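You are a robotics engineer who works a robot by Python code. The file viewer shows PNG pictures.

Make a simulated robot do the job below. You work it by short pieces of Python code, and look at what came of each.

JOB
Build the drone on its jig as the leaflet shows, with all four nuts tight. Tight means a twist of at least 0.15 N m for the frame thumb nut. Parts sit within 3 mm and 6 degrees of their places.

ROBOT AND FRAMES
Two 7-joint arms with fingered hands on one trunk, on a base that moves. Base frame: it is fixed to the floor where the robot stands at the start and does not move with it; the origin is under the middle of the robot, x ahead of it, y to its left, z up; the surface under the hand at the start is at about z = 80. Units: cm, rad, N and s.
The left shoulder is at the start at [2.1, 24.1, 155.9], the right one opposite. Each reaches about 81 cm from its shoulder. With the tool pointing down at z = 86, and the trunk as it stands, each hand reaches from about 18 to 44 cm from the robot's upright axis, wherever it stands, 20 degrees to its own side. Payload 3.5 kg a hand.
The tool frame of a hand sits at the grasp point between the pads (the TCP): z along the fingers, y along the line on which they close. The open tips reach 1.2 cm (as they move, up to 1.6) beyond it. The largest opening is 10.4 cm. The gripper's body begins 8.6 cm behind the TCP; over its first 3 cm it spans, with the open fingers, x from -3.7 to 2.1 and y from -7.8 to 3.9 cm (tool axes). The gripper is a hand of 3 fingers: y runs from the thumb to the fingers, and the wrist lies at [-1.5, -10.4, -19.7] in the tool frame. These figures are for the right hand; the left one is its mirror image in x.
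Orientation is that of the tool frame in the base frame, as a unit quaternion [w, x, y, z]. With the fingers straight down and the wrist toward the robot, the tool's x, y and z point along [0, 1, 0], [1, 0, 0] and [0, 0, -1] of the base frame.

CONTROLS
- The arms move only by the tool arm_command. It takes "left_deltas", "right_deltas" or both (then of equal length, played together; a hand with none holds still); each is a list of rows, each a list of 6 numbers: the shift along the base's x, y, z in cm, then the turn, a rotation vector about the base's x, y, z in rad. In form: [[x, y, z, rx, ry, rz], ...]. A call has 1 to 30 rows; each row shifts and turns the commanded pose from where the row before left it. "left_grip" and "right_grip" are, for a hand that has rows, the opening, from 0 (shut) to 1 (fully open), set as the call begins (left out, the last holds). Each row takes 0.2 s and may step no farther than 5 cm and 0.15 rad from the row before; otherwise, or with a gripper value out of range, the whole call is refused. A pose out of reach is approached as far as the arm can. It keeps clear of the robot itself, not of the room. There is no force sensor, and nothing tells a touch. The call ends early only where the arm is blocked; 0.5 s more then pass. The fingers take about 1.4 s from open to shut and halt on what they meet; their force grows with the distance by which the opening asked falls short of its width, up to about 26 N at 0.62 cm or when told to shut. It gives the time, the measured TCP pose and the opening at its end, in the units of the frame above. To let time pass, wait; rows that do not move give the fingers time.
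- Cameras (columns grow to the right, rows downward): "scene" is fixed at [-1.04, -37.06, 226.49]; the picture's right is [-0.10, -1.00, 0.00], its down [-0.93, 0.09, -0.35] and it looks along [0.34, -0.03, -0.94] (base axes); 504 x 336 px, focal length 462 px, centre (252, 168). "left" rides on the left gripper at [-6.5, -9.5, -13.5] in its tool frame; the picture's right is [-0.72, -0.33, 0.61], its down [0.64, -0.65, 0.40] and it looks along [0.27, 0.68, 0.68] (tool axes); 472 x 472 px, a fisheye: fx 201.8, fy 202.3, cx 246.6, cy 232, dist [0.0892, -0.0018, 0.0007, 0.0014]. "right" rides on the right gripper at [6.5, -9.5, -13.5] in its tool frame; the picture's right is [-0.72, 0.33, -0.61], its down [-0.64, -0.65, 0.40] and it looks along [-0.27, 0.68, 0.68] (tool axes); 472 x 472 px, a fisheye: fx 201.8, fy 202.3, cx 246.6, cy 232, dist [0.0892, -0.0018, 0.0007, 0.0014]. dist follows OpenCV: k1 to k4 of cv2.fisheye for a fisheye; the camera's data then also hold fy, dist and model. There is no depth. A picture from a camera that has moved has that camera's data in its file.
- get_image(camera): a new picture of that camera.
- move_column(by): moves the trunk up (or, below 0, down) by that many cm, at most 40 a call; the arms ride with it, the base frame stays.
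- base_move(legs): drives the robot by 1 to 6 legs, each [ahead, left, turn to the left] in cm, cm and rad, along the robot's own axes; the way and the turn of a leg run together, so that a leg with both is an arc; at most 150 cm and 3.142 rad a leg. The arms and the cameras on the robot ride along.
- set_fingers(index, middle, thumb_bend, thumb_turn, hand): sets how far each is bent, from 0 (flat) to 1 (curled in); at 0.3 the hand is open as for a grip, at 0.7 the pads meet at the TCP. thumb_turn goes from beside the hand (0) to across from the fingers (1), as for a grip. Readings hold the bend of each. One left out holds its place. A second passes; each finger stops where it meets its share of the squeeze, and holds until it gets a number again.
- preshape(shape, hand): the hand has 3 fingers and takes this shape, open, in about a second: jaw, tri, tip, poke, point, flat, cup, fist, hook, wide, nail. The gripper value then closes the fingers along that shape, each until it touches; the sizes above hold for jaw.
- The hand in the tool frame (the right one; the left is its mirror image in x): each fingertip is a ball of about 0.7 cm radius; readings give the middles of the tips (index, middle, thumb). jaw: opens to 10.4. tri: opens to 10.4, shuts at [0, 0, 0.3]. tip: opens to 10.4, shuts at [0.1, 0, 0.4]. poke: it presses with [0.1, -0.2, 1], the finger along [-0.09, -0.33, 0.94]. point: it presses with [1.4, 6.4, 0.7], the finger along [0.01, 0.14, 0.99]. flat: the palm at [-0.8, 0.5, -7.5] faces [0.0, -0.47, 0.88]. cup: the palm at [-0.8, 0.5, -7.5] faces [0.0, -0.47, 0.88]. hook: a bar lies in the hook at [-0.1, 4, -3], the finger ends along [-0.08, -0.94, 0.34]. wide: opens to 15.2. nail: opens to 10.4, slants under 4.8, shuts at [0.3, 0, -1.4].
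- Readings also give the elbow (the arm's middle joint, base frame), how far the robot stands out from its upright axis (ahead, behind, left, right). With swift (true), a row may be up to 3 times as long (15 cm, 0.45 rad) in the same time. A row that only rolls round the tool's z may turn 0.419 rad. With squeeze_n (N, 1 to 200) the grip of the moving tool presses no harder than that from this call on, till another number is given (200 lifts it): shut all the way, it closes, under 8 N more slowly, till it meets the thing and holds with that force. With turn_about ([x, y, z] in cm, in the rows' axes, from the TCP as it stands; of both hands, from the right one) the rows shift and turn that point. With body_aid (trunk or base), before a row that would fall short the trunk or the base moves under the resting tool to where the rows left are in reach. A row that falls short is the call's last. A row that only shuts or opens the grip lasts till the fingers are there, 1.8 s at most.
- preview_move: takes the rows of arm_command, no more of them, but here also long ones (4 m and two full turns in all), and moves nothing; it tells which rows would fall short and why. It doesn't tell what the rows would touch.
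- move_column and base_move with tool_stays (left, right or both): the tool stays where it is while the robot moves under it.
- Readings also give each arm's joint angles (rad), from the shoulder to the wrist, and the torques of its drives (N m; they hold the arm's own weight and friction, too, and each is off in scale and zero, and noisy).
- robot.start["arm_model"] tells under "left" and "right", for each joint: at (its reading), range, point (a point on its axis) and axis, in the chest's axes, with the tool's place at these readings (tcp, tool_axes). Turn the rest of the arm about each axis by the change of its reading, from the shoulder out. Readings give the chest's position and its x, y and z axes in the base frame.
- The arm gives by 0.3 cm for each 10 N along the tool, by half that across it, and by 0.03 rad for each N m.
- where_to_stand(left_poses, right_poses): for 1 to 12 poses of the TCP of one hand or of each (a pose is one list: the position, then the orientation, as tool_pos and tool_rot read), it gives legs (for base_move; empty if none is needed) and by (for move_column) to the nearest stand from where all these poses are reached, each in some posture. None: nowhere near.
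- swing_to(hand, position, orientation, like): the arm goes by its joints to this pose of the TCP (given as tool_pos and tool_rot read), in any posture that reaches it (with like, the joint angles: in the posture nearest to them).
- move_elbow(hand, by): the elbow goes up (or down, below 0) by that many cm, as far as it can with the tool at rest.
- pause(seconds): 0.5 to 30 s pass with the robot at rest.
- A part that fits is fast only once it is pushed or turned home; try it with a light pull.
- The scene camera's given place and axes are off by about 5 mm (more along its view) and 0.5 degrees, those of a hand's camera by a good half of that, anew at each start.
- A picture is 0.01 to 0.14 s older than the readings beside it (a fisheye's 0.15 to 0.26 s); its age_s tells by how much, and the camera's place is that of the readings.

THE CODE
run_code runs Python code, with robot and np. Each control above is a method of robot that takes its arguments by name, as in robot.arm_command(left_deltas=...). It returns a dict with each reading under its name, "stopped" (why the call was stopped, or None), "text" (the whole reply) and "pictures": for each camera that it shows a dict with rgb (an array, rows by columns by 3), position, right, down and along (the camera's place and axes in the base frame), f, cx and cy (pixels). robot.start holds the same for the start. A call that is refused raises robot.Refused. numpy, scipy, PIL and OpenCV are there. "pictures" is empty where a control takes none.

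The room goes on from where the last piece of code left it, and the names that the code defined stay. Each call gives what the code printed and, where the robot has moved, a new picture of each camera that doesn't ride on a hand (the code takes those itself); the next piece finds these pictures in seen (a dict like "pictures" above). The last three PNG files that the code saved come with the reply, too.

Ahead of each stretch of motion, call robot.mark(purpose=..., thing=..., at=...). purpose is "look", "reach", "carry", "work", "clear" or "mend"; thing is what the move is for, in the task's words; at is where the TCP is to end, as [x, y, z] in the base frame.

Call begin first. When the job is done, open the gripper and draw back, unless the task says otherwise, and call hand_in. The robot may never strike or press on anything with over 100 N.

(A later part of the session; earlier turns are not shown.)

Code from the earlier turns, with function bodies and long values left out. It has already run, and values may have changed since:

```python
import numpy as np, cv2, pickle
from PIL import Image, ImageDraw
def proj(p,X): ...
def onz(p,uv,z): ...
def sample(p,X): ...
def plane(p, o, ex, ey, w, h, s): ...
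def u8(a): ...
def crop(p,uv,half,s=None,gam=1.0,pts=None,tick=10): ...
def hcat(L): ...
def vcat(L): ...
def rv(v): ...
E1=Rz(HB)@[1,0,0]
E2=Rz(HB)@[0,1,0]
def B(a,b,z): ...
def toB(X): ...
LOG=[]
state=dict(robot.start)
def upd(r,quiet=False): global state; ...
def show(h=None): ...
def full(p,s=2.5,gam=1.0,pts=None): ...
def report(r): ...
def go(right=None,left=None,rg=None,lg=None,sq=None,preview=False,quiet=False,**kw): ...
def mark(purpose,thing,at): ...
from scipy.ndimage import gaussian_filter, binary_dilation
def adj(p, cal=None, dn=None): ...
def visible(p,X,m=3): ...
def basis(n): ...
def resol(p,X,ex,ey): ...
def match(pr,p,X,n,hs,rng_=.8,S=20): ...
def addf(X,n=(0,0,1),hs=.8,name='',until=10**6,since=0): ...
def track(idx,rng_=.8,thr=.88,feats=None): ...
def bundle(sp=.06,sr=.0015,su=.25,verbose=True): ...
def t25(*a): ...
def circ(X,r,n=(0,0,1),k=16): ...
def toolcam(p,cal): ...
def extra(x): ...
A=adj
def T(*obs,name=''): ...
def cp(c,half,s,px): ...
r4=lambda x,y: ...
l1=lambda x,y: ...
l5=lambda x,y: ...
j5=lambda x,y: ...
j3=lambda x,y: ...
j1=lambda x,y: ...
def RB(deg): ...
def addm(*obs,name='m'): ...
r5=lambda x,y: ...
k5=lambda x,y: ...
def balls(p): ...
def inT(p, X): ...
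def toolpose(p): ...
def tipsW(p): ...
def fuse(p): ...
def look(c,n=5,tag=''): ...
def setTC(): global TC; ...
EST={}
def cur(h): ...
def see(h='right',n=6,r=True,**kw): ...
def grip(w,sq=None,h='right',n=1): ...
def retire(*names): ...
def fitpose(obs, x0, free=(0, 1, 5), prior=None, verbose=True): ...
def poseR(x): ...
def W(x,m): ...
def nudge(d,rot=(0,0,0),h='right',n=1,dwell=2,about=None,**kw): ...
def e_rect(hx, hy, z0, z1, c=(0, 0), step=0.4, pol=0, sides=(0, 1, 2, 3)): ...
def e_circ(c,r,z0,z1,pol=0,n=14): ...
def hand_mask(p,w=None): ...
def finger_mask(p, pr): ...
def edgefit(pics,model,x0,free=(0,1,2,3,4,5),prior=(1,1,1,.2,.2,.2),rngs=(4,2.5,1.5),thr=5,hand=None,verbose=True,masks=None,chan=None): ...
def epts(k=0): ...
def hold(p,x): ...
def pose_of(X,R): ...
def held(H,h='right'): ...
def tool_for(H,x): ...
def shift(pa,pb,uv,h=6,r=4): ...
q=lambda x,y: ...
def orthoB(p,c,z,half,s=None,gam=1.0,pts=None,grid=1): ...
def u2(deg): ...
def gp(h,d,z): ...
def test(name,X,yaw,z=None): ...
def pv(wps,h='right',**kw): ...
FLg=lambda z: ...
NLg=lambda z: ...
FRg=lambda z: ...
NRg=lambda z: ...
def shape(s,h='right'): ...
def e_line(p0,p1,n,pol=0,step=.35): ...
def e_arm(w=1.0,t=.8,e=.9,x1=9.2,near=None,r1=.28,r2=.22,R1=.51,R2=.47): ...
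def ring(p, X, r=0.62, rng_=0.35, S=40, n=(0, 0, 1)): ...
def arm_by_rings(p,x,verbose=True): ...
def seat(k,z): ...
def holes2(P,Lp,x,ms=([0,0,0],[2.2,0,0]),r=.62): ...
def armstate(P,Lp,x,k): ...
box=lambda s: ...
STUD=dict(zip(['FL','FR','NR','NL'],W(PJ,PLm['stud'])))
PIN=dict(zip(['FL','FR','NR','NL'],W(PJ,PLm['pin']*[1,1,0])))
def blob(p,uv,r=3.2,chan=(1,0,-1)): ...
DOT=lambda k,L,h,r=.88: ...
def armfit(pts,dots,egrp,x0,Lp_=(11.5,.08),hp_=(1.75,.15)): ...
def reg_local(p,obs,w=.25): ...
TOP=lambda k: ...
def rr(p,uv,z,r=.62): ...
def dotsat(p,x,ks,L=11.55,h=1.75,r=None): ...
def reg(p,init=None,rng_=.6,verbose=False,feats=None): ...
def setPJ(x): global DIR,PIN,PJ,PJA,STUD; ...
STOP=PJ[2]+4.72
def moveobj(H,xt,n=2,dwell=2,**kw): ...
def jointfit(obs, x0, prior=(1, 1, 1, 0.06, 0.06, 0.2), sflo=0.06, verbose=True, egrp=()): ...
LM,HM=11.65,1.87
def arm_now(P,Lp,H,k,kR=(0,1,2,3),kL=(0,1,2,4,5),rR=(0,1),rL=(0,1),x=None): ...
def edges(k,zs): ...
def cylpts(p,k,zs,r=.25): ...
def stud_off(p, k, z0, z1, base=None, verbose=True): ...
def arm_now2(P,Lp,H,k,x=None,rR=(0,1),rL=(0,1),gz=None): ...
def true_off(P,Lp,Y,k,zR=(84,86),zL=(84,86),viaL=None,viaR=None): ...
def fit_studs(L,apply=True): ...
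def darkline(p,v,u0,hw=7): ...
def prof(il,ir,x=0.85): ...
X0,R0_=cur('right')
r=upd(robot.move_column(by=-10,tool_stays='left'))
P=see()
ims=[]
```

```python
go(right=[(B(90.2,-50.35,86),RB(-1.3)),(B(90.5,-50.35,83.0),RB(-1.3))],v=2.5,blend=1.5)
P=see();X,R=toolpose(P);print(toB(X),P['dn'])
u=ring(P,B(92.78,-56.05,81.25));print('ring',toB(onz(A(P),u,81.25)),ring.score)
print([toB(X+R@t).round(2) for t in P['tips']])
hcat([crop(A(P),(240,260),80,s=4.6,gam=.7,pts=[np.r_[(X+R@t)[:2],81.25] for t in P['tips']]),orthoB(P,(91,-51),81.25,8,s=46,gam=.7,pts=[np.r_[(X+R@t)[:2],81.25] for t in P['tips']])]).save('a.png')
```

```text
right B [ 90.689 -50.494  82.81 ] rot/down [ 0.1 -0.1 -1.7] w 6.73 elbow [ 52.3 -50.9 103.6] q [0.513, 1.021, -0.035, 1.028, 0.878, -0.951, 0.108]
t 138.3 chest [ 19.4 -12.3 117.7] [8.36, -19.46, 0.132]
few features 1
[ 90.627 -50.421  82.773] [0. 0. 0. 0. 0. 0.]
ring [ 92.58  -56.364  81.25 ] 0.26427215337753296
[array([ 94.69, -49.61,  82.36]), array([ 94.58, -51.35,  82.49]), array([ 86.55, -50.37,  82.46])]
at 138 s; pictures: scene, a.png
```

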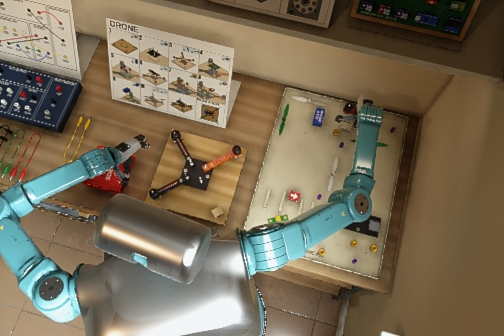

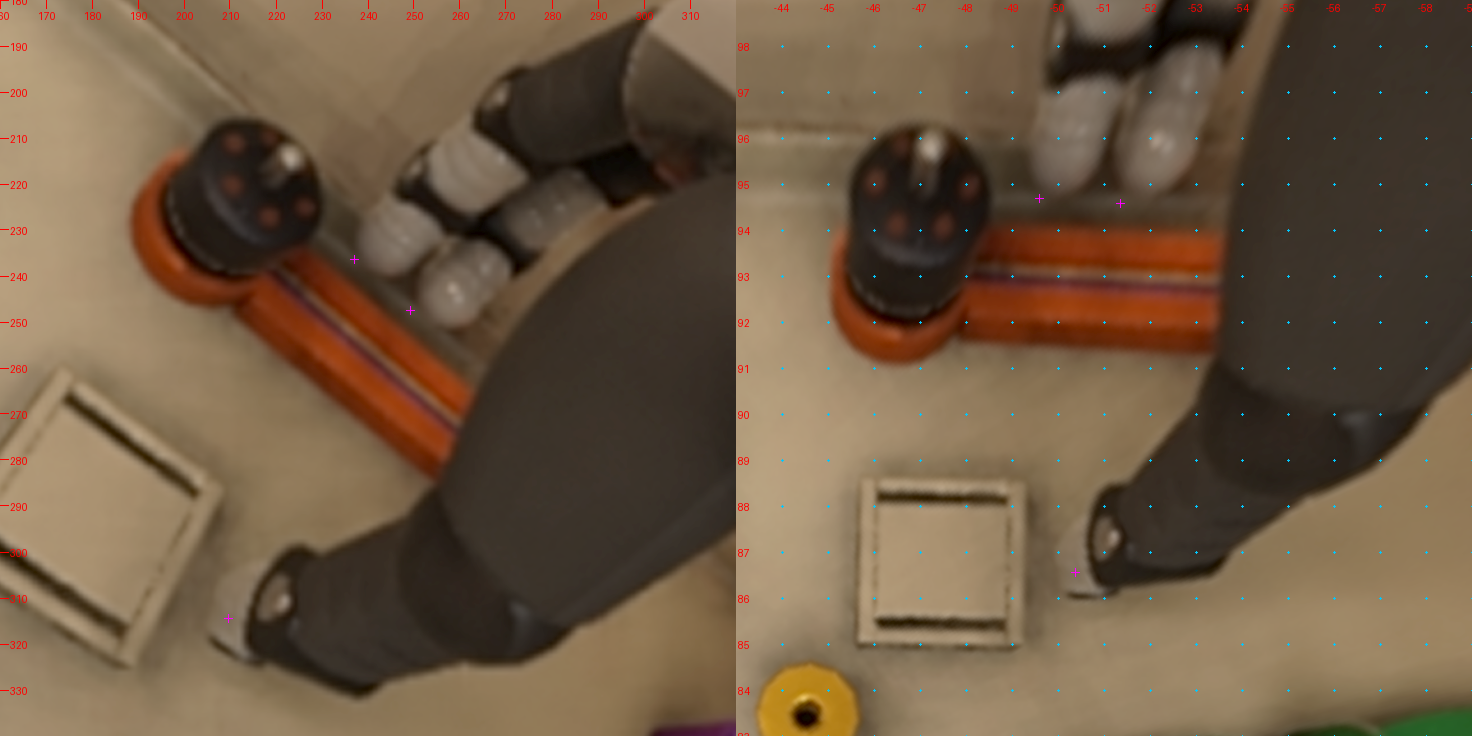

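```python
nudge(B(0.06,0,-0.9),n=2,dwell=0)
r=upd(robot.arm_command(right_deltas=[[0,0,-.15,0,0,0],[0,0,-.2,0,0,0],[0,0,-.1,0,0,0],[0.]*6,[0.]*6],right_grip=4.3/10.4,squeeze_n=6));report(r);show('right')
P=see();X,R=toolpose(P);print(toB(X),P['tips'])
hcat([crop(A(P),(240,260),80,s=4.6,gam=.7),orthoB(P,(91,-51),81.25,8,s=46,gam=.7,pts=[np.r_[(X+R@t)[:2],81.25] for t in P['tips']])]).save('a.png')
```

```text
right B [ 90.591 -50.435  81.56 ] rot/down [-0.1 -0.1 -1.7] w 3.7 elbow [ 52.  -50.6 102.9] q [0.515, 1.0, -0.042, 0.997, 0.873, -0.923, 0.094]
t 140.5 chest [ 19.4 -12.2 117.7] [8.35, -19.46, 0.132]
few features 1
[ 90.536 -50.386  81.549] [[ 0.76  2.43  0.34]
 [-0.92  2.53  0.33]
 [-0.04 -2.36  0.28]]
at 141 s; pictures: scene, a.png
```

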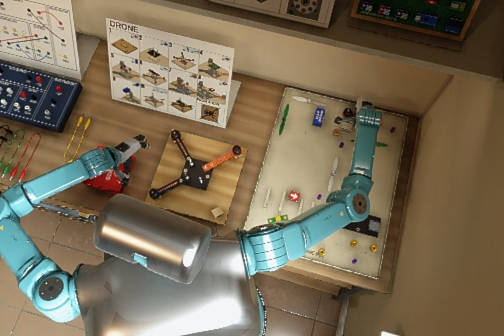

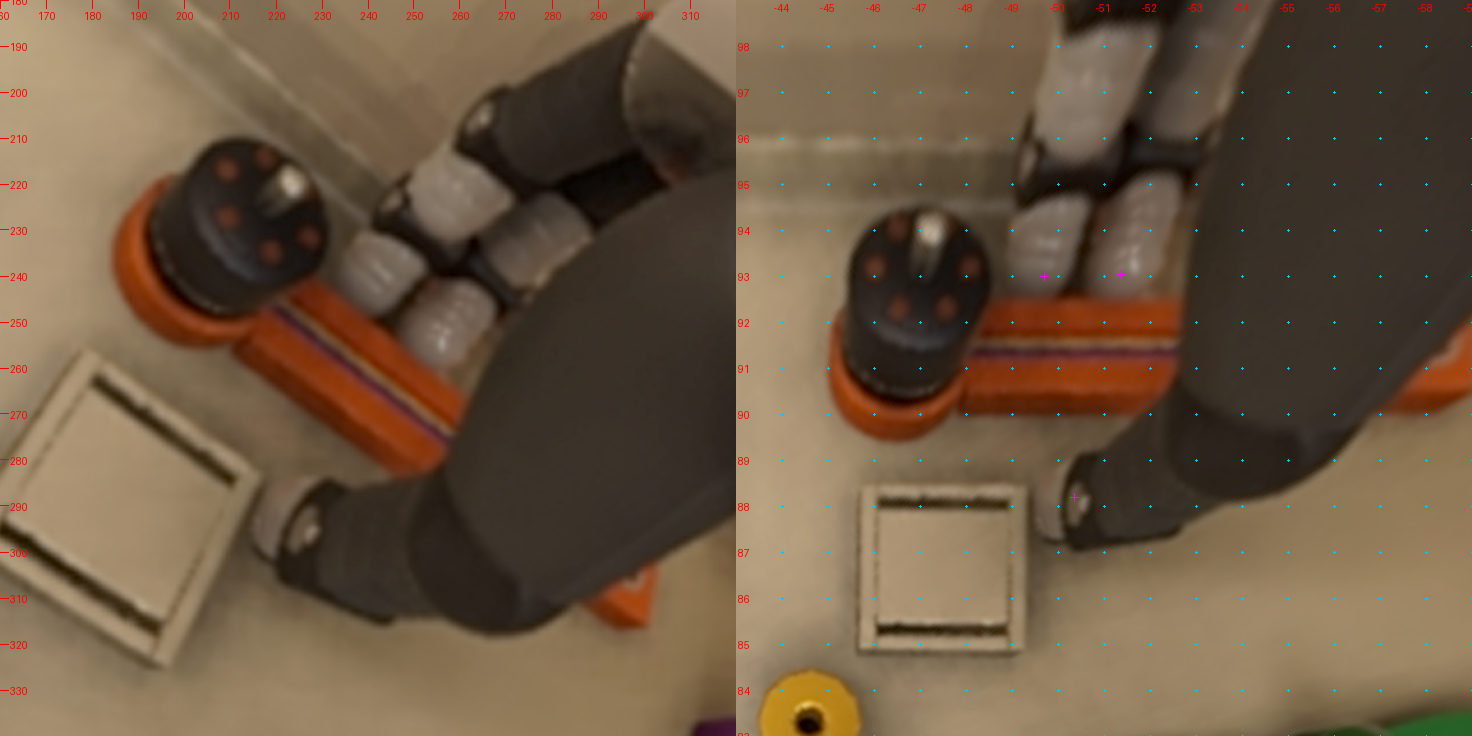

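```python
r=upd(robot.arm_command(right_deltas=[[*B(0.15,0,-.15),0,0,0]]+[[0.]*6]*3,right_grip=0.,squeeze_n=6));report(r);print(state['right_width'],state['right_fingertips'])
retire('o2')
mark('carry','second orange arm to the near-right stud',NRg(84.6))
nudge([0,0,.3],dwell=0);nudge([0,0,1.2],n=2);show('right')
P=see();X,R=toolpose(P);print(toB(X),P['tips'])
hcat([crop(A(P),(250,265),80,s=4.6,gam=.7),orthoB(P,(91,-52),X[2]-.3,8,s=46,gam=.7)]).save('a.png')
```

```text
0.89 [[0.94, 0.96, 0.46], [-0.91, 1.12, 0.47], [-0.06, -2.08, 0.48]]
right B [ 90.695 -50.427  82.87 ] rot/down [-0.1 -0.1 -1.7] w 1.0 elbow [ 52.5 -50.9 103.3] q [0.524, 1.018, -0.038, 1.018, 0.876, -0.953, 0.103]
t 143.3 chest [ 19.4 -12.2 117.7] [8.36, -19.46, 0.132]
few features 1
[ 90.717 -50.468  82.796] [[ 0.94  0.96  0.46]
 [-0.8   1.19  0.34]
 [ 0.05 -1.92  0.42]]
at 143 s; pictures: scene, a.png
```

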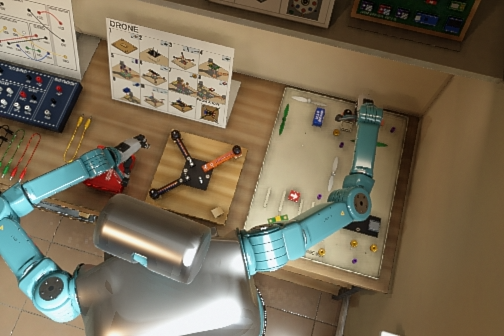

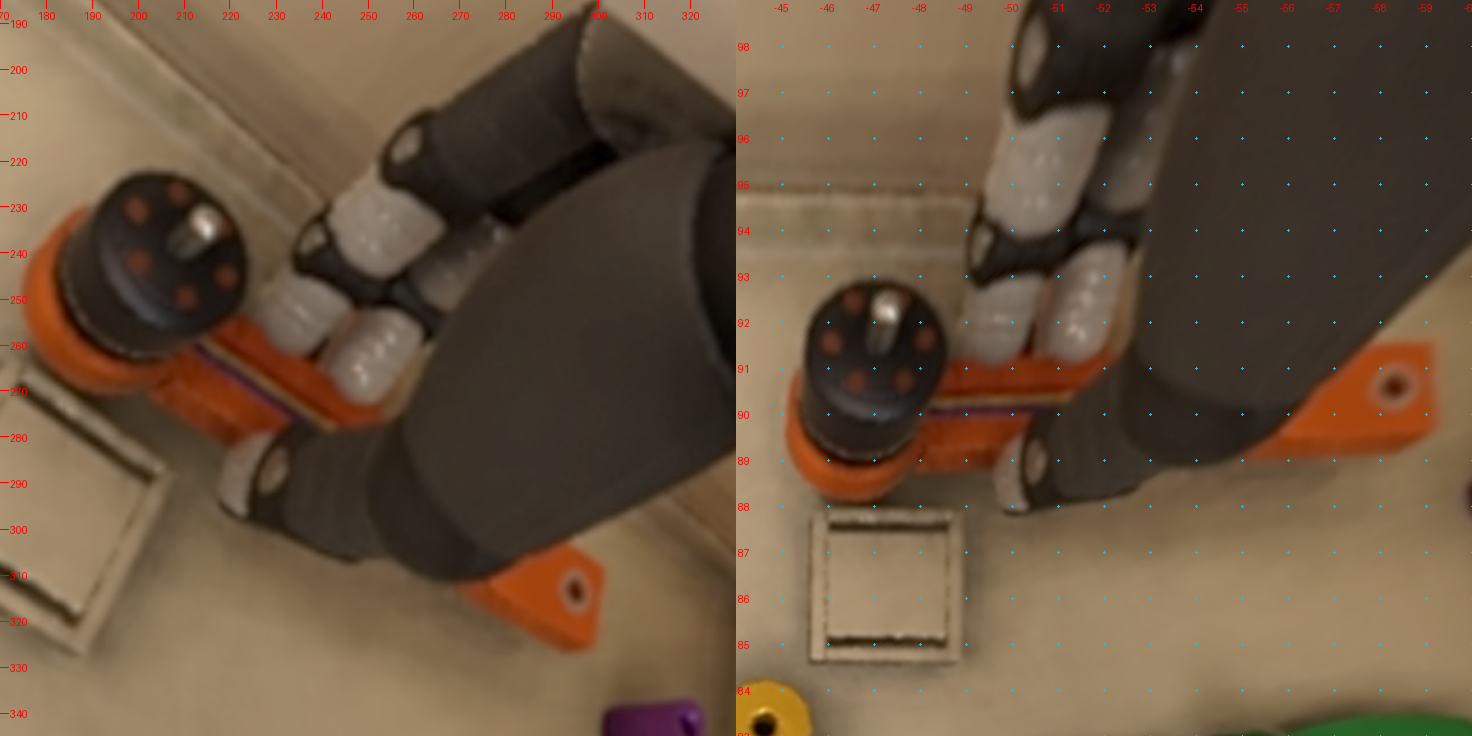

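```python
x=np.r_[B(90.6,-58.3,82.5),0,0,np.radians(92.5)]
a=A(P)
d0=[(200,242),(210,250),(219,245),(208.5,227.5),(199.5,230.5)]
ob=[]
for uv in d0:
    u=blob(P,uv,2.6);k=int(np.argmin([np.linalg.norm(proj(a,W(x,DOT(k,LM,HM,.89)))-u) for k in range(6)]));ob.append((P,DOT(k,LM,HM,.89),u));print(k,u)
ob.append((P,[0,0,0],rr(P,(295,314),82.5)))
x=fitpose(ob,x,free=range(6),prior=(1,1,1,.15,.15,.2))
x=edgefit([P],e_arm(),x,hand=P,prior=(.1,.1,.1,.03,.03,.03),rngs=(2,1.5),verbose=True) if 0 else x
R=poseR(x);print('pitch',np.degrees(R[2,0]),'roll',np.degrees(R[2,1]));H=hold(P,x);print(H)
crop(a,(245,275),75,gam=.7,pts=[W(x,[xx_,y_,z_]) for xx_ in(-.9,1,3,7,9.5) for y_ in(-1,1) for z_ in(0,-.8)]+[W(x,[0,0,0]),W(x,[LM,0,HM+.7])]).save('a.png')
```

```text
1 [200.069 241.96 ]
2 [210.371 249.506]
3 [219.231 245.105]
5 [208.786 226.492]
0 [199.542 230.422]
B [ 90.604 -58.327  82.478] tilt [-0.018  0.801] yaw 92.03 res [-0.   0.  -0.   0.   0.1 -0.   0.   0.2 -0.  -0.2 -0.  -0. ]
pitch 0.010673252735230454 roll 0.8009801289521982
(array([-7.859,  0.126,  0.325]), array([[ 0.998, -0.066, -0.   ],
       [-0.066, -0.998,  0.015],
       [-0.001, -0.015, -1.   ]]))
at 143 s; pictures: a.png
```

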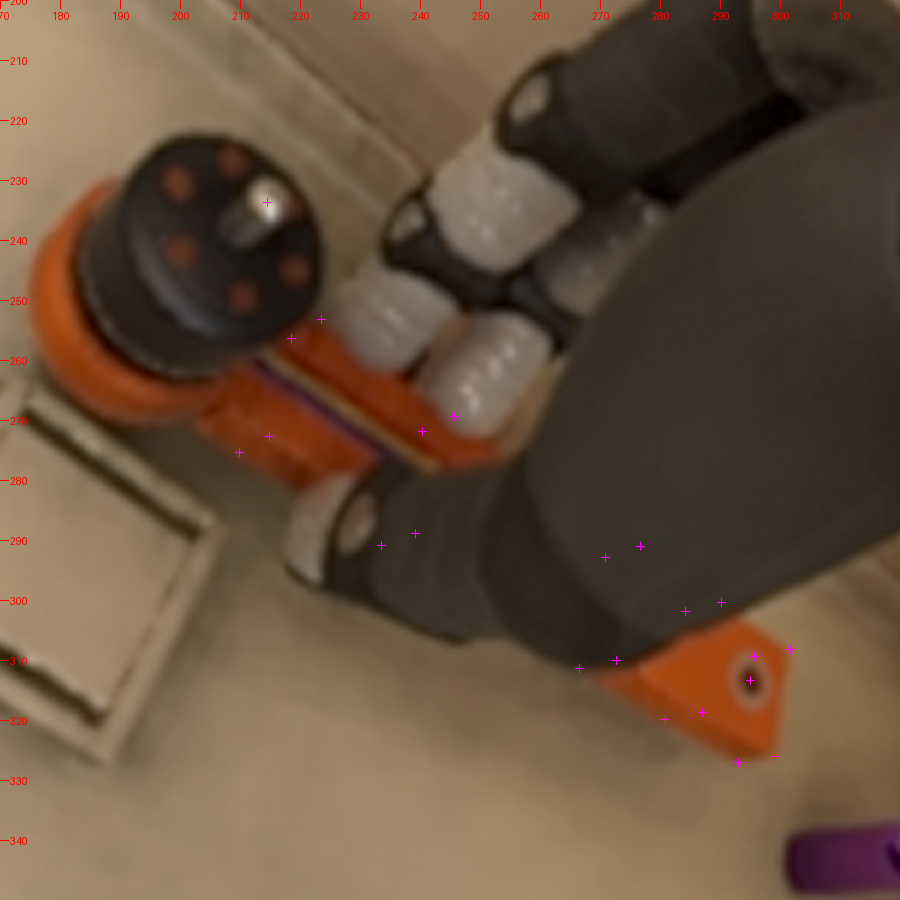

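```python
r=upd(robot.move_column(by=10,tool_stays='left'));report(r);show()
Xg,Rg=tool_for(H,seat('NR',89.55))
wps=[(B(78,-42,95),RB(15)),(B(58,-20,94),RB(100)),(Xg+[0,0,2.5],Rg),(Xg,Rg)]
pv(wps)
```

```text
left B [54.664 15.896 86.37 ] rot/down [ -0.    0.2 -12. ] w 10.34 elbow [ 22.2  32.7 116.1] q [1.241, 0.571, -1.714, 1.606, 0.796, -0.674, 0.66]
right B [ 90.782 -50.373  92.83 ] rot/down [-0.1 -0.1 -1.7] w 1.02 elbow [ 52.4 -48.7 113.1] q [0.635, 0.904, -0.005, 0.859, 0.742, -0.979, -0.01]
t 145.6 chest [ 17.1 -13.5 127.6] [8.36, -19.46, 0.132]
every row is in reach
at 146 s; pictures: scene
```

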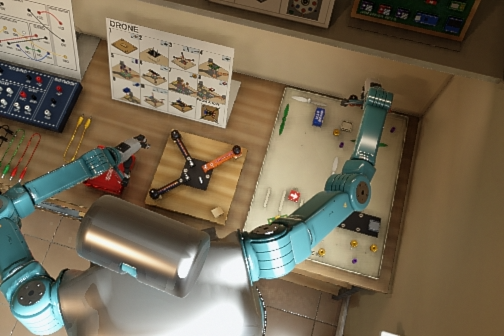

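```python
go(right=wps,v=4,w=.13)
P=see();Lp=see('left')
x=held(H)
hcat([crop(A(P),proj(A(P),x[:3]+[0,0,-1]),55,gam=.7,s=6.5,pts=[x[:3],W(x,[2.2,0,0])]+[TOP(k) for k in STUD]),crop(A(Lp),proj(A(Lp),x[:3]+[0,0,-2]),55,gam=.7,s=6.5,pts=[x[:3],W(x,[2.2,0,0])]+[TOP(k) for k in STUD])]).save('a.png')
hcat([full(A(P),1.6,.7),full(A(Lp),1.6,.7)]).save('b.png')
```

```text
right B [ 47.876 -11.122  89.87 ] rot/down [  1.2  -0.6 131.3] w 1.1 elbow [ 46.8 -44.3 104.2] q [0.368, 0.658, -0.618, 2.049, 1.276, -1.449, -0.963]
t 150.6 chest [ 17.  -13.5 127.6] [8.36, -19.46, 0.132]
at 151 s; pictures: scene, a.png, b.png
```

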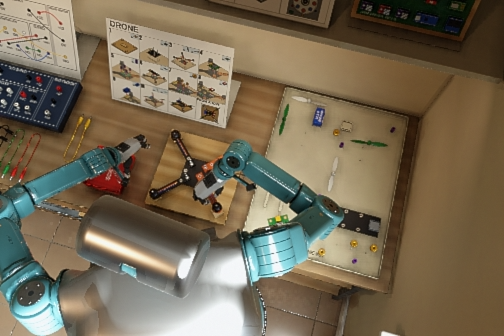

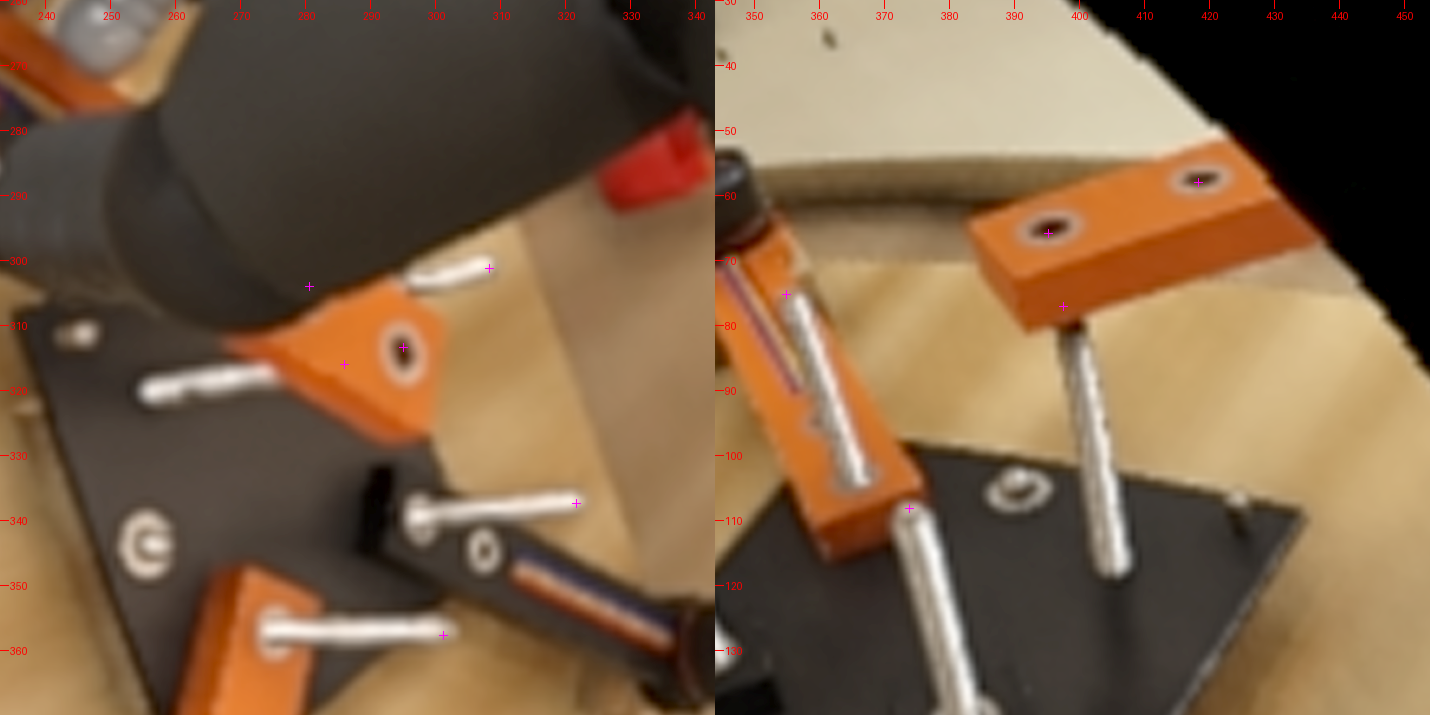

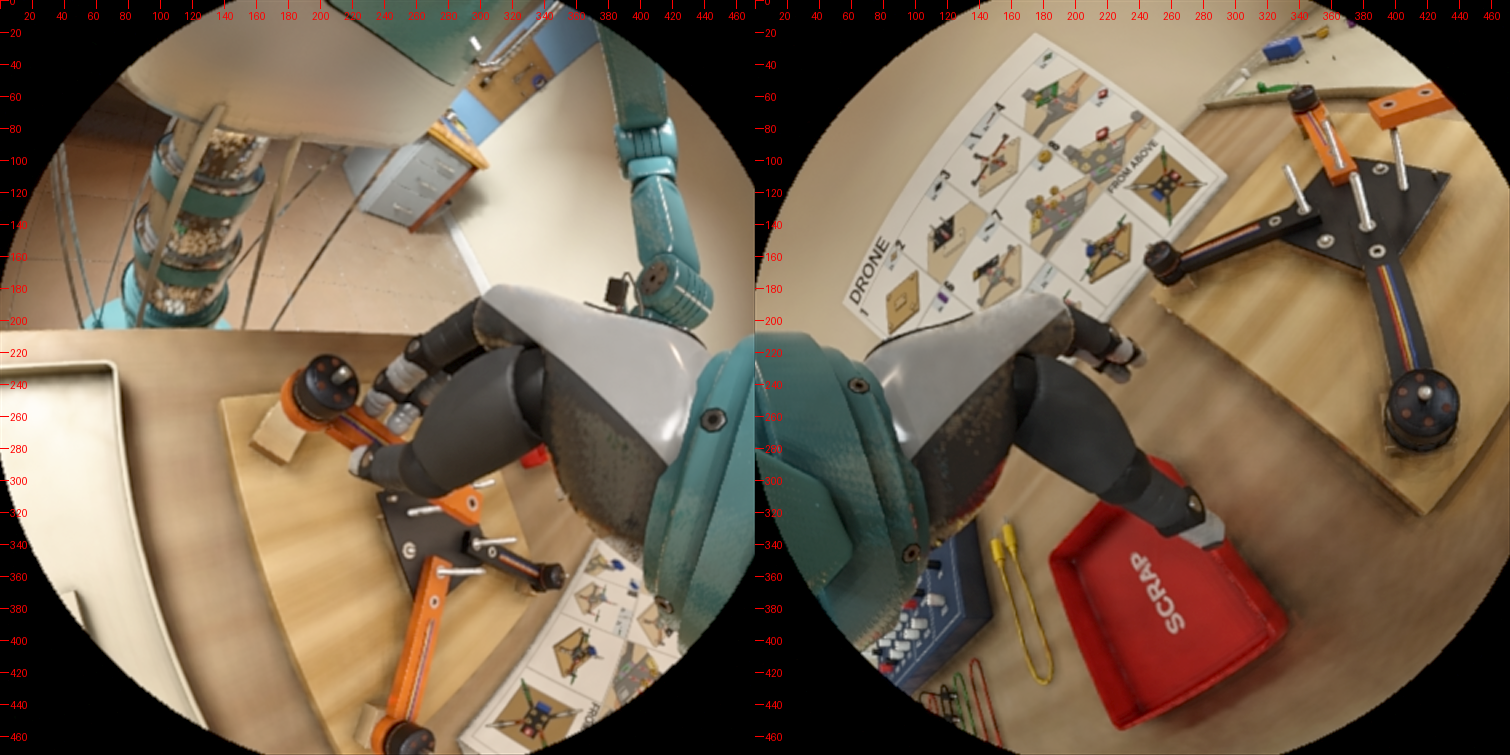

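```python
x=arm_now(P,Lp,H,'NR',kR=(0,1,2,3,5),kL=(),rR=(0,),rL=(0,1))
e,d=true_off(P,Lp,x[:3],'NR',zR=(84,86.3),zL=(84.2,87))
for k in('FR','FL'):stud_off(P,k,85.3,87.8)
for k in('FL','FR'):stud_off(Lp,k,85.3,87.8)
print(P['dn'],Lp['dn'],x[2]-STOP)
```

```text
B [53.709 -5.905 89.5  ] x-axis up -0.2 y-axis up 0.6 dir -135.8 float [-0.06 -0.02  0.03] res [ 0.   0.   0.   0.1 -0.  -0.1 -0.1 -0.  -0.1  0.1  0.1 -0.1 -0.  -0.1  0.1 -0. ]
off stud [-0.043 -0.021  5.939] dir err -0.7 in tool [-7.868  0.045  0.326]
94 NR across az -15 off 0.056 width 0.77 g 26 9
95 NR across az -151 off 0.057 width 0.40 g 9 34
stud shift [ 0.019 -0.15 ] hole - stud [-0.062  0.13 ]
94 FR across az -29 off 0.095 width 0.72 g 28 11
94 FL across az -23 off -0.253 width 0.02 g 21 11
95 FL across az -131 off 0.018 width 0.39 g 5 31
95 FR across az -140 off -0.007 width 0.51 g 6 26
[-0.054 -0.05   0.037  0.    -0.    -0.   ] [ 0.067  0.017 -0.048  0.    -0.001  0.   ] 1.2187644787352099
at 151 s; pictures: none, as the robot has not moved
```

```python
def strip(p,k,z0=83,z1=90.2,S=80,hw=1.2,base=None,gam=.8,pts=()):
    a=A(p);b=STUD[k] if base is None else base;d=b-a['position'];n=np.cross(d,[0,0,1]);n/=np.linalg.norm(n)
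    im=u8(plane(a,np.r_[b[:2],z1]-hw*n,n,[0,0,-1],2*hw,z1-z0,S));I=Image.fromarray(u8(255*(im/255.)**gam));D=ImageDraw.Draw(I)
    for z in np.arange(np.ceil(z0),z1,.5):
        for s in(-.25,.25):D.line([(hw+s)*S,(z1-z)*S-3,(hw+s)*S,(z1-z)*S+3],fill=(255,0,255))
        D.text((0,(z1-z)*S),'%g'%z,fill=(255,0,0))
    D.text((30,0),'%s %s az%.0f'%(p['cam'],k,np.degrees(np.arctan2(*toB(n)[1::-1]))),fill=(255,0,0))
    return I
hcat([strip(p,k) for p in(P,Lp) for k in('NR','FR','FL','NL')]).save('a.png')
```

```text
at 151 s; pictures: a.png
```

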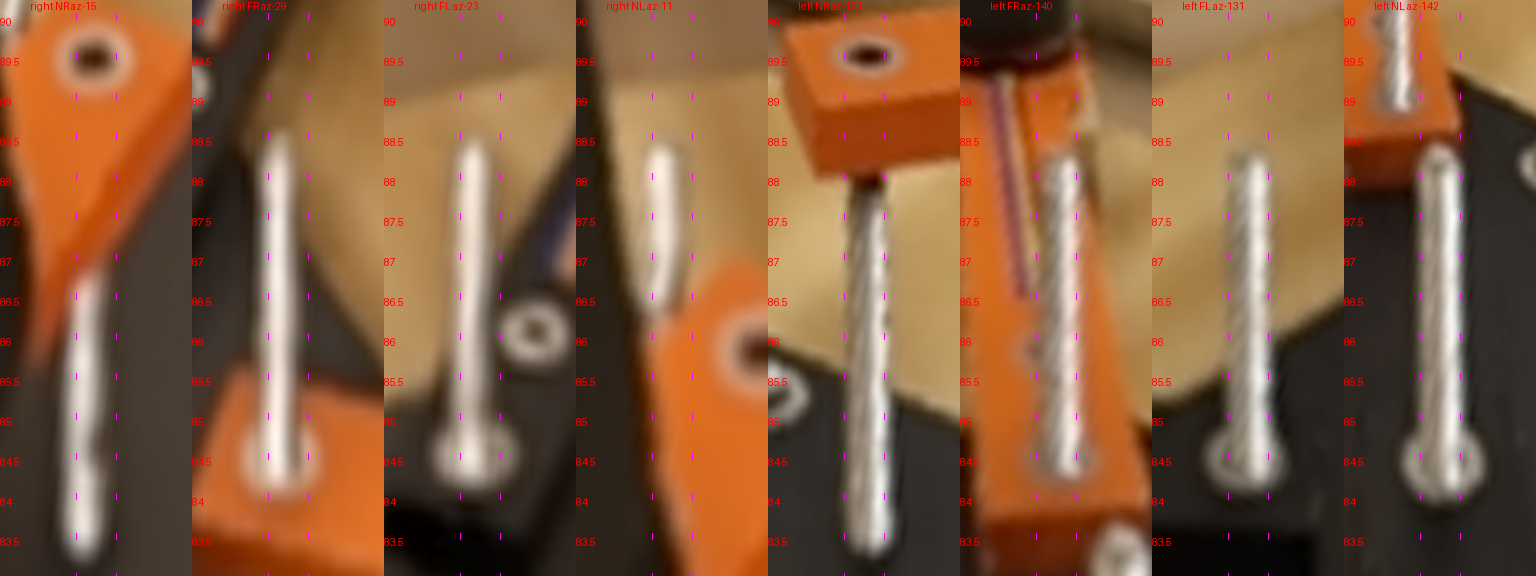

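```python
H=hold(P,x)
nudge(B(-0.06,0.12,-0.1),rot=(0,0,np.radians(.7)),about=x[:3]-cur('right')[0],dwell=1)
nudge(B(0,0,-0.8),n=3)
P=see();Lp=see('left');show('right')
x=arm_now(P,Lp,H,'NR',kR=(0,1,2,3,5),kL=(),rR=(0,),rL=(0,1))
hcat([strip(p,k) for p in(P,Lp) for k in('NR','FR')]).save('a.png')
```

```text
right B [ 47.967 -11.194  89.02 ] rot/down [  1.1  -0.7 131.8] w 1.13 elbow [ 46.5 -44.  104.2] q [0.361, 0.653, -0.628, 2.025, 1.269, -1.435, -0.993]
t 152.4 chest [ 16.9 -13.5 127.6] [8.36, -19.46, 0.132]
B [53.708 -5.785 88.883] x-axis up -2.2 y-axis up -10.5 dir -136.7 float [-0.04  0.12 -0.2 ] res [-0.1 -0.1  0.5 -0.3 -2.1  0.1  1.1 -0.9  0.   0.   0.1  0.4 -6.4 -0.4 -0.1  3.3]
off stud [-0.044  0.1    5.322] dir err -1.5 in tool [-7.843 -0.051 -0.093]
at 152 s; pictures: scene, a.png
```

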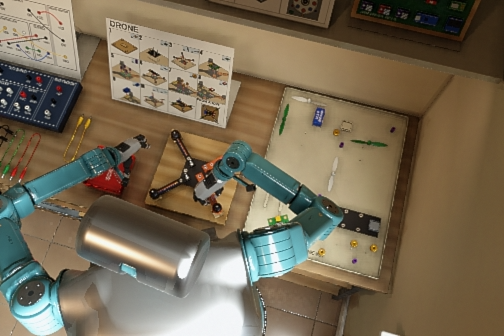

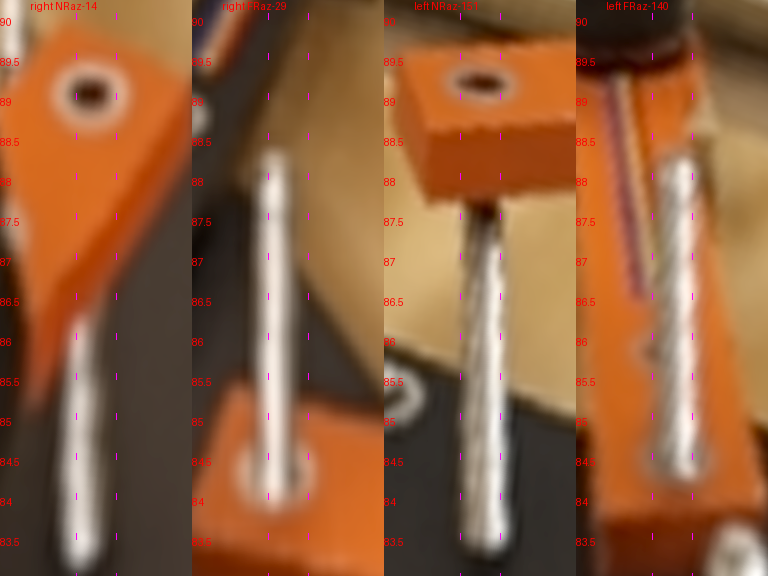

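```python
reg(P);EST['right']=(state['time_s'],*toolpose(P));print(P['dn'],Lp['dn'])
x=held(H);x0=x.copy()
def pitch(x,deg,about=(8,0,0)):
    c=W(x,about);R=poseR(x);D=rv(R[:,1]*np.radians(deg));return pose_of(c+D@(x[:3]-c),D@R)
x=pitch(x,4)
ms=[[0,0,0],[2.2,0,0]]
ob=[(P,ms[0],ring(P,W(x,ms[0])))]+[(Lp,m,ring(Lp,W(x,m))) for m in ms]+[(p,DOT(kk,LM,HM,.89),u) for p,kk,u in dotsat(P,x,(0,1,2,3,5),LM,HM)]
x=fitpose(ob,x,free=range(6),prior=(1,1,1,.2,.2,.2));R=poseR(x);print(np.degrees(R[2,:2]),toB(x[:3]-STUD['NR']))
hcat([crop(A(P),(245,275),75,gam=.7,s=4.5,pts=[o[2] for o in ob if o[0] is P]),crop(A(Lp),(405,80),45,gam=.7,s=7.5,pts=[o[2] for o in ob if o[0] is Lp])]).save('a.png')
hcat([strip(p,k) for p in(LOG[94],P,LOG[95],Lp) for k in('NR','FR')]).save('b.png')
```

```text
[ 0.017  0.024  0.047  0.    -0.001  0.   ] [ 0.071  0.039 -0.053  0.    -0.     0.001]
B [53.763 -5.872 89.147] tilt [ 3.241 -1.419] yaw -135.3 res [-0.1 -0.2 -0.3  0.3 -0.3 -0.2 -0.2 -0.2 -0.2  0.1  0.1  0.1  0.1 -0.1 -0.  -0. ]
[-3.286 -1.305] [0.011 0.012 5.586]
at 152 s; pictures: a.png, b.png
```

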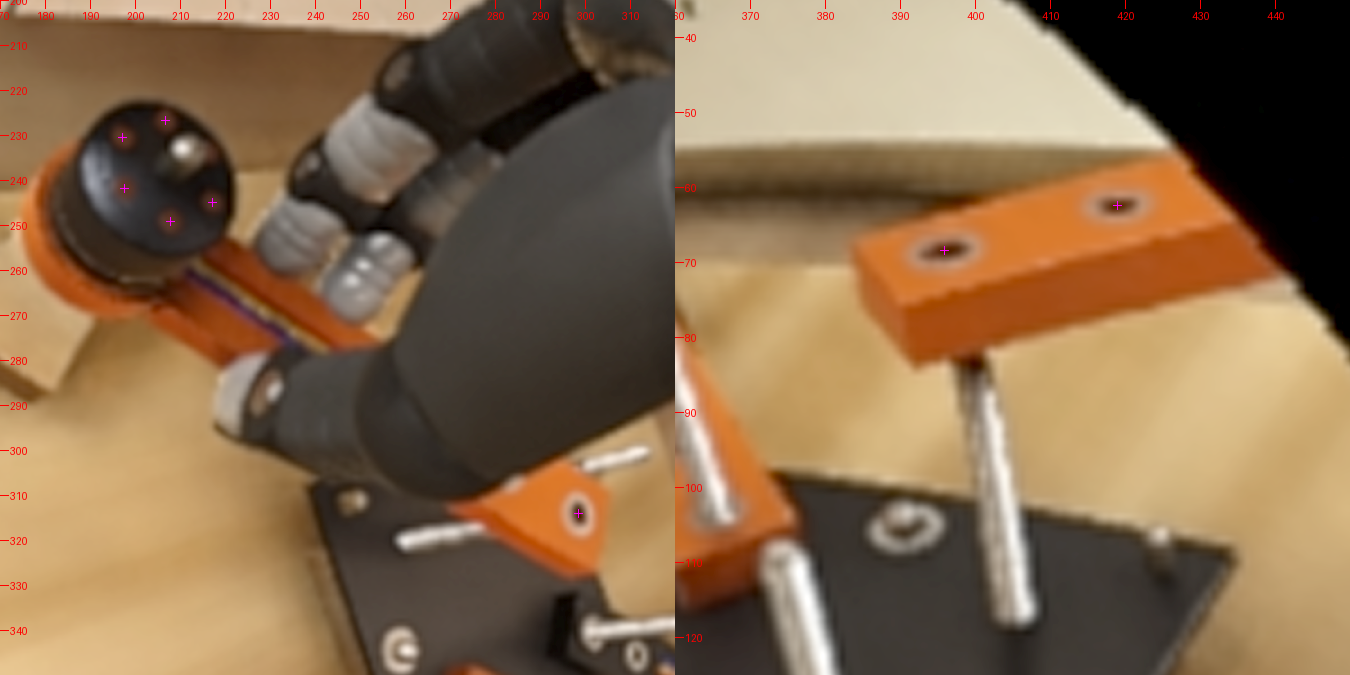

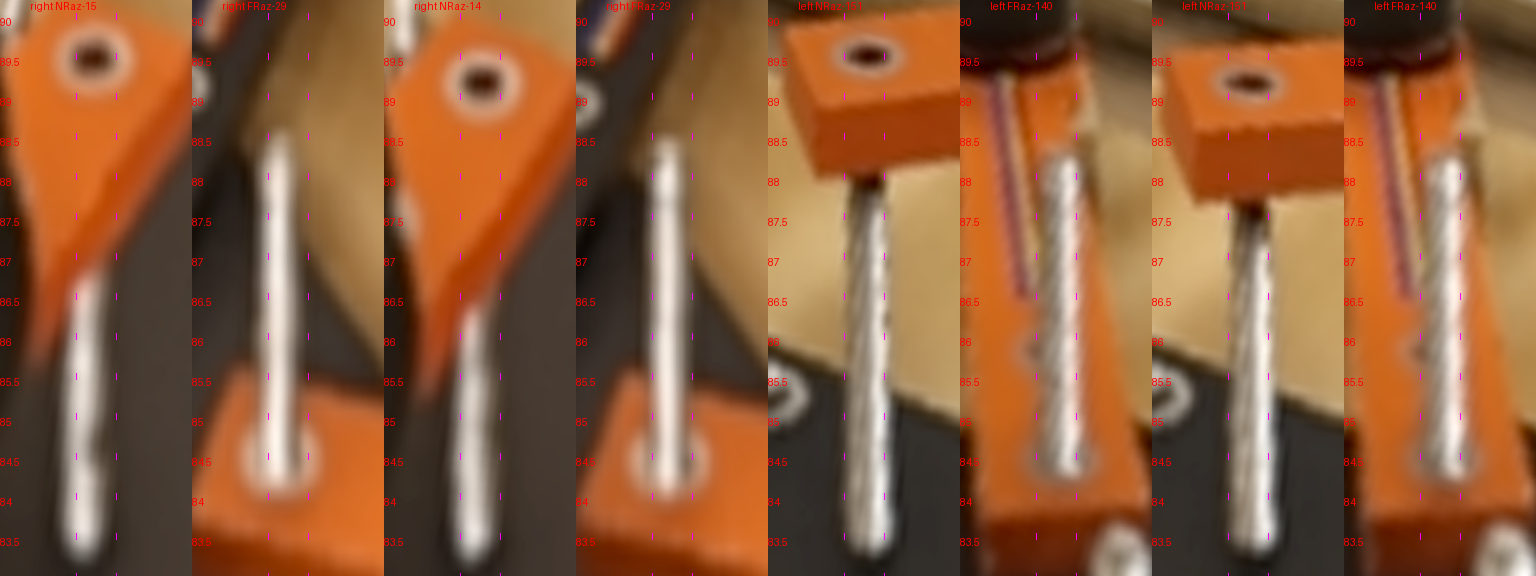

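```python
nudge(B(-0.02,0.02,0.45),dwell=0);nudge(B(-0.09,0.09,0.05))
P=see();Lp=see('left');show('right')
def armfit2(P,Lp,x,kR=(0,1,2,3,5),rR=(0,),rL=(0,1),k='NR'):
    ms=[[0,0,0],[2.2,0,0]]
    for it in range(2):
        ob=[(P,ms[i],ring(P,W(x,ms[i]))) for i in rR]+[(Lp,ms[i],ring(Lp,W(x,ms[i]))) for i in rL]+[(p,DOT(kk,LM,HM,.89),u) for p,kk,u in dotsat(P,x,kR,LM,HM)]
        x=fitpose(ob,x,free=range(6),prior=(1,1,1,.2,.2,.2),verbose=it==1)
    R=poseR(x);print('pitch,roll',np.degrees(R[2,:2]),'off',toB(x[:3]-STUD[k]));return x
x=armfit2(P,Lp,held(H))
hcat([strip(p,k) for p in(P,Lp) for k in('NR','FR')]).save('b.png')
```

```text
right B [ 47.98  -11.114  89.62 ] rot/down [  1.1  -0.7 131.6] w 1.15 elbow [ 46.5 -43.8 104.2] q [0.37, 0.653, -0.627, 2.037, 1.274, -1.445, -0.976]
t 153.6 chest [ 16.9 -13.5 127.6] [8.36, -19.46, 0.132]
B [53.748 -5.722 89.223] tilt [0.699 0.968] yaw -134.92 res [-0.3 -0.3 -0.2  0.1 -0.5 -0.2 -0.2 -0.2 -0.2  0.   0.1  0.   0.  -0.   0.  -0.1]
pitch,roll [ 0.188 -1.179] off [-0.004  0.163  5.662]
at 154 s; pictures: scene, b.png
```

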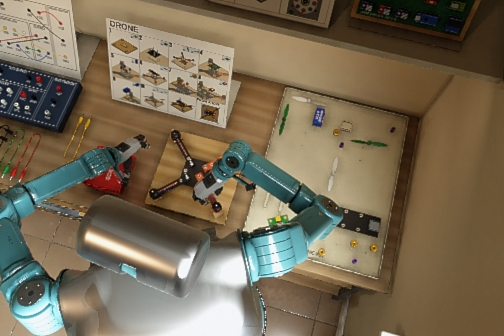

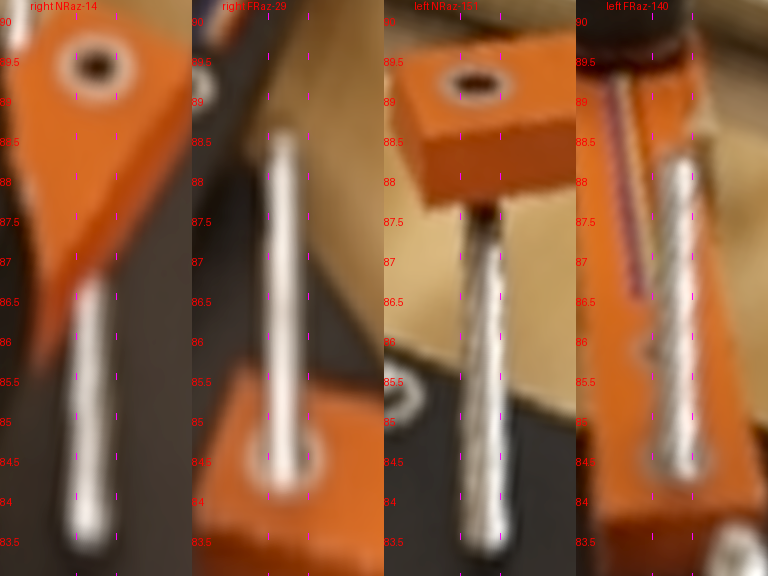

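```python
H=hold(P,x)
r=upd(robot.arm_command(right_deltas=[[*B(-0.06,-0.05,-.1),0,0,0],[*B(-0.04,-0.035,-.2),0,0,0],[*B(-0.01,-0.01,-.25),0,0,0],[0.]*6,[0.]*6]));report(r)
P=see();Lp=see('left');show('right')
x=armfit2(P,Lp,pitch(held(H),1.5))
hcat([strip(p,k) for p in(P,Lp) for k in('NR','FR')]).save('b.png')
```

```text
right B [ 47.936 -11.28   88.96 ] rot/down [  1.2  -0.8 131.7] w 1.15 elbow [ 46.7 -44.1 104.2] q [0.36, 0.654, -0.63, 2.03, 1.269, -1.433, -0.99]
t 154.7 chest [ 17.  -13.5 127.6] [8.36, -19.46, 0.132]
B [53.693 -5.85  88.656] tilt [0.526 1.214] yaw -134.37 res [-0.4 -0.6 -0.7  0.3 -0.9 -0.3 -0.3 -0.3 -0.2  0.1  0.1  0.1  0.1 -0.  -0.1 -0.2]
pitch,roll [ 0.473 -1.236] off [-0.059  0.034  5.095]
at 155 s; pictures: scene, b.png
```

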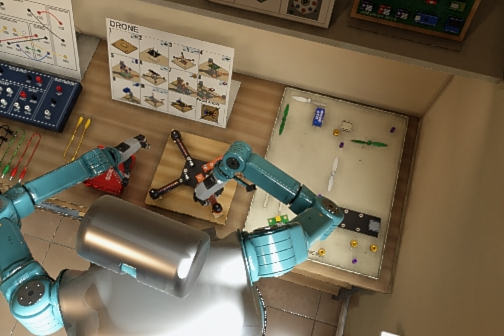

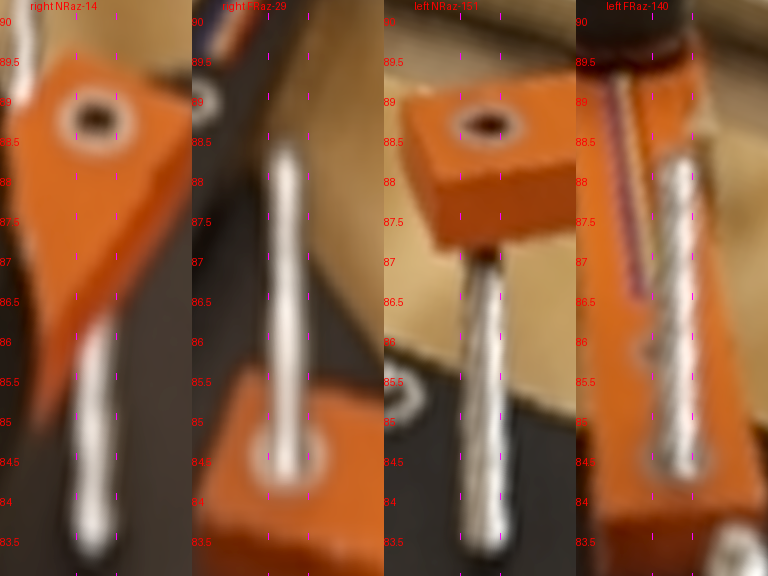

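```python
H=hold(P,x)
nudge(B(0,0,-3.15),rot=(0,0,np.radians(-.5)),about=x[:3]-cur('right')[0],n=5)
P=see();Lp=see('left');show('right')
x=armfit2(P,Lp,held(H),rR=(),rL=(1,))
print('pin hole off',toB(W(x,[2.2,0,0])-PIN['NR']))
hcat([crop(A(P),(245,275),75,gam=.7,s=4.5),crop(A(Lp),(410,105),40,gam=.7,s=8.4,pts=[W(x,[2.2,0,0]),PIN['NR']])]).save('a.png')
```

```text
right B [ 47.746 -11.118  85.85 ] rot/down [  1.2  -0.8 131.2] w 0.96 elbow [ 45.6 -44.5 103.4] q [0.323, 0.641, -0.654, 1.957, 1.234, -1.374, -1.056]
t 156.2 chest [ 17.  -13.5 127.6] [8.36, -19.46, 0.132]
B [53.564 -5.758 85.709] tilt [1.304 0.789] yaw -134.2 res [-0.2  0.1 -0.2 -0.1 -0.1  0.1  0.2  0.1  0.2  0.  -0.1 -0.2]
pitch,roll [-0.385 -1.474] off [-0.187  0.126  2.148]
pin hole off [-0.158  0.106  2.133]
at 156 s; pictures: scene, a.png
```

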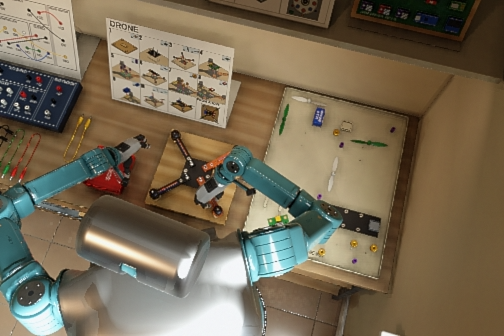

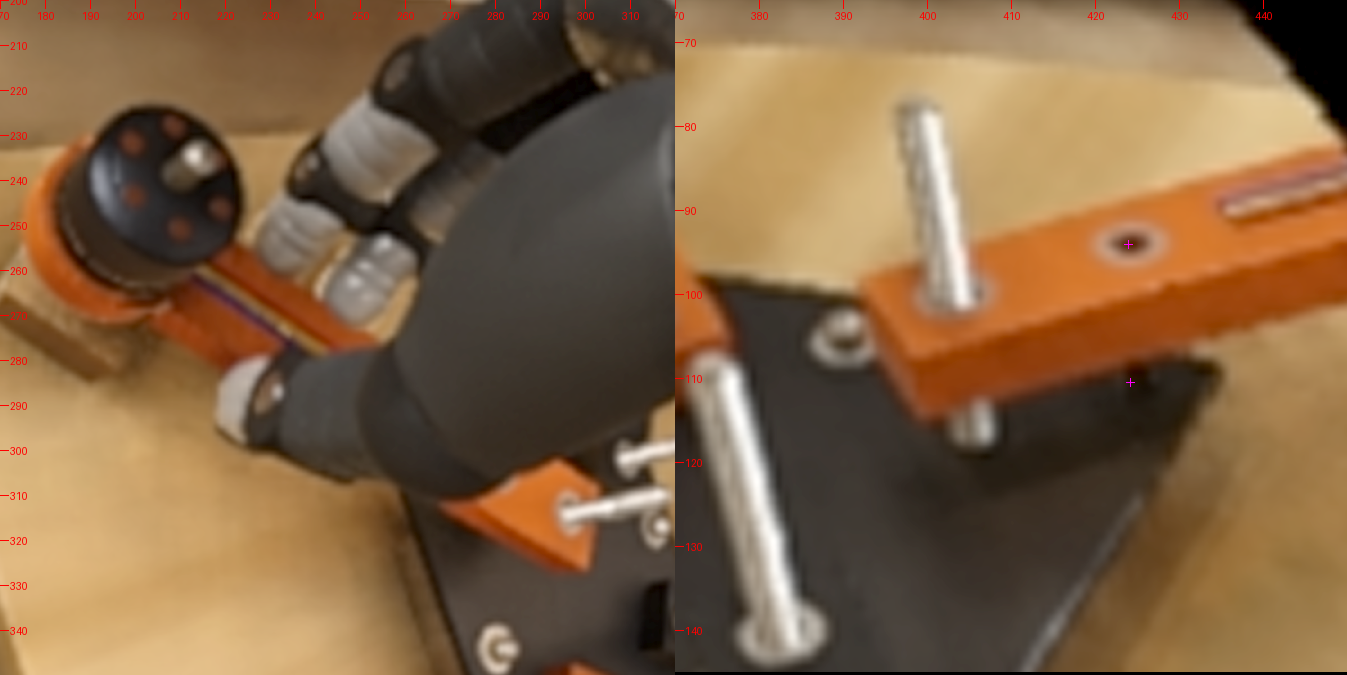

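```python
nudge(B(0.04,-0.04,-1.25),n=3)
P=see();Lp=see('left');show('right')
x=armfit2(P,Lp,W2 if 0 else np.r_[x[:2],x[2]-1.2,x[3:]],rR=(),rL=(1,))
for k in('NR','NL','FL'):print(k,toB(onz(A(Lp),ring(Lp,W(seat(k,84.5),[2.2,0,0])),84.5)-PIN[k]).round(2))
hcat([crop(A(P),(245,275),75,gam=.7,s=4.5),crop(A(Lp),(400,115),40,gam=.7,s=8.4)]).save('a.png')
```

```text
few features 2
right B [ 47.787 -11.198  84.8  ] rot/down [  1.1  -0.7 131.3] w 0.96 elbow [ 45.4 -44.4 103.8] q [0.314, 0.634, -0.663, 1.93, 1.223, -1.354, -1.082]
t 157.3 chest [ 16.9 -13.5 127.6] [8.36, -19.46, 0.132]
B [53.627 -5.88  84.447] tilt [0.34  1.446] yaw -135.44 res [ 0.1 -0.  -0.  -0.3 -0.2  0.1  0.1 -0.1  0.1 -0.1  0.1  0.6]
pitch,roll [ 0.792 -1.256] off [-0.125  0.005  0.886]
NR [-0.13  0.05  0.94]
NL [-0.04  0.04  0.94]
FL [-0.    0.06  0.94]
at 157 s; pictures: scene, a.png
```

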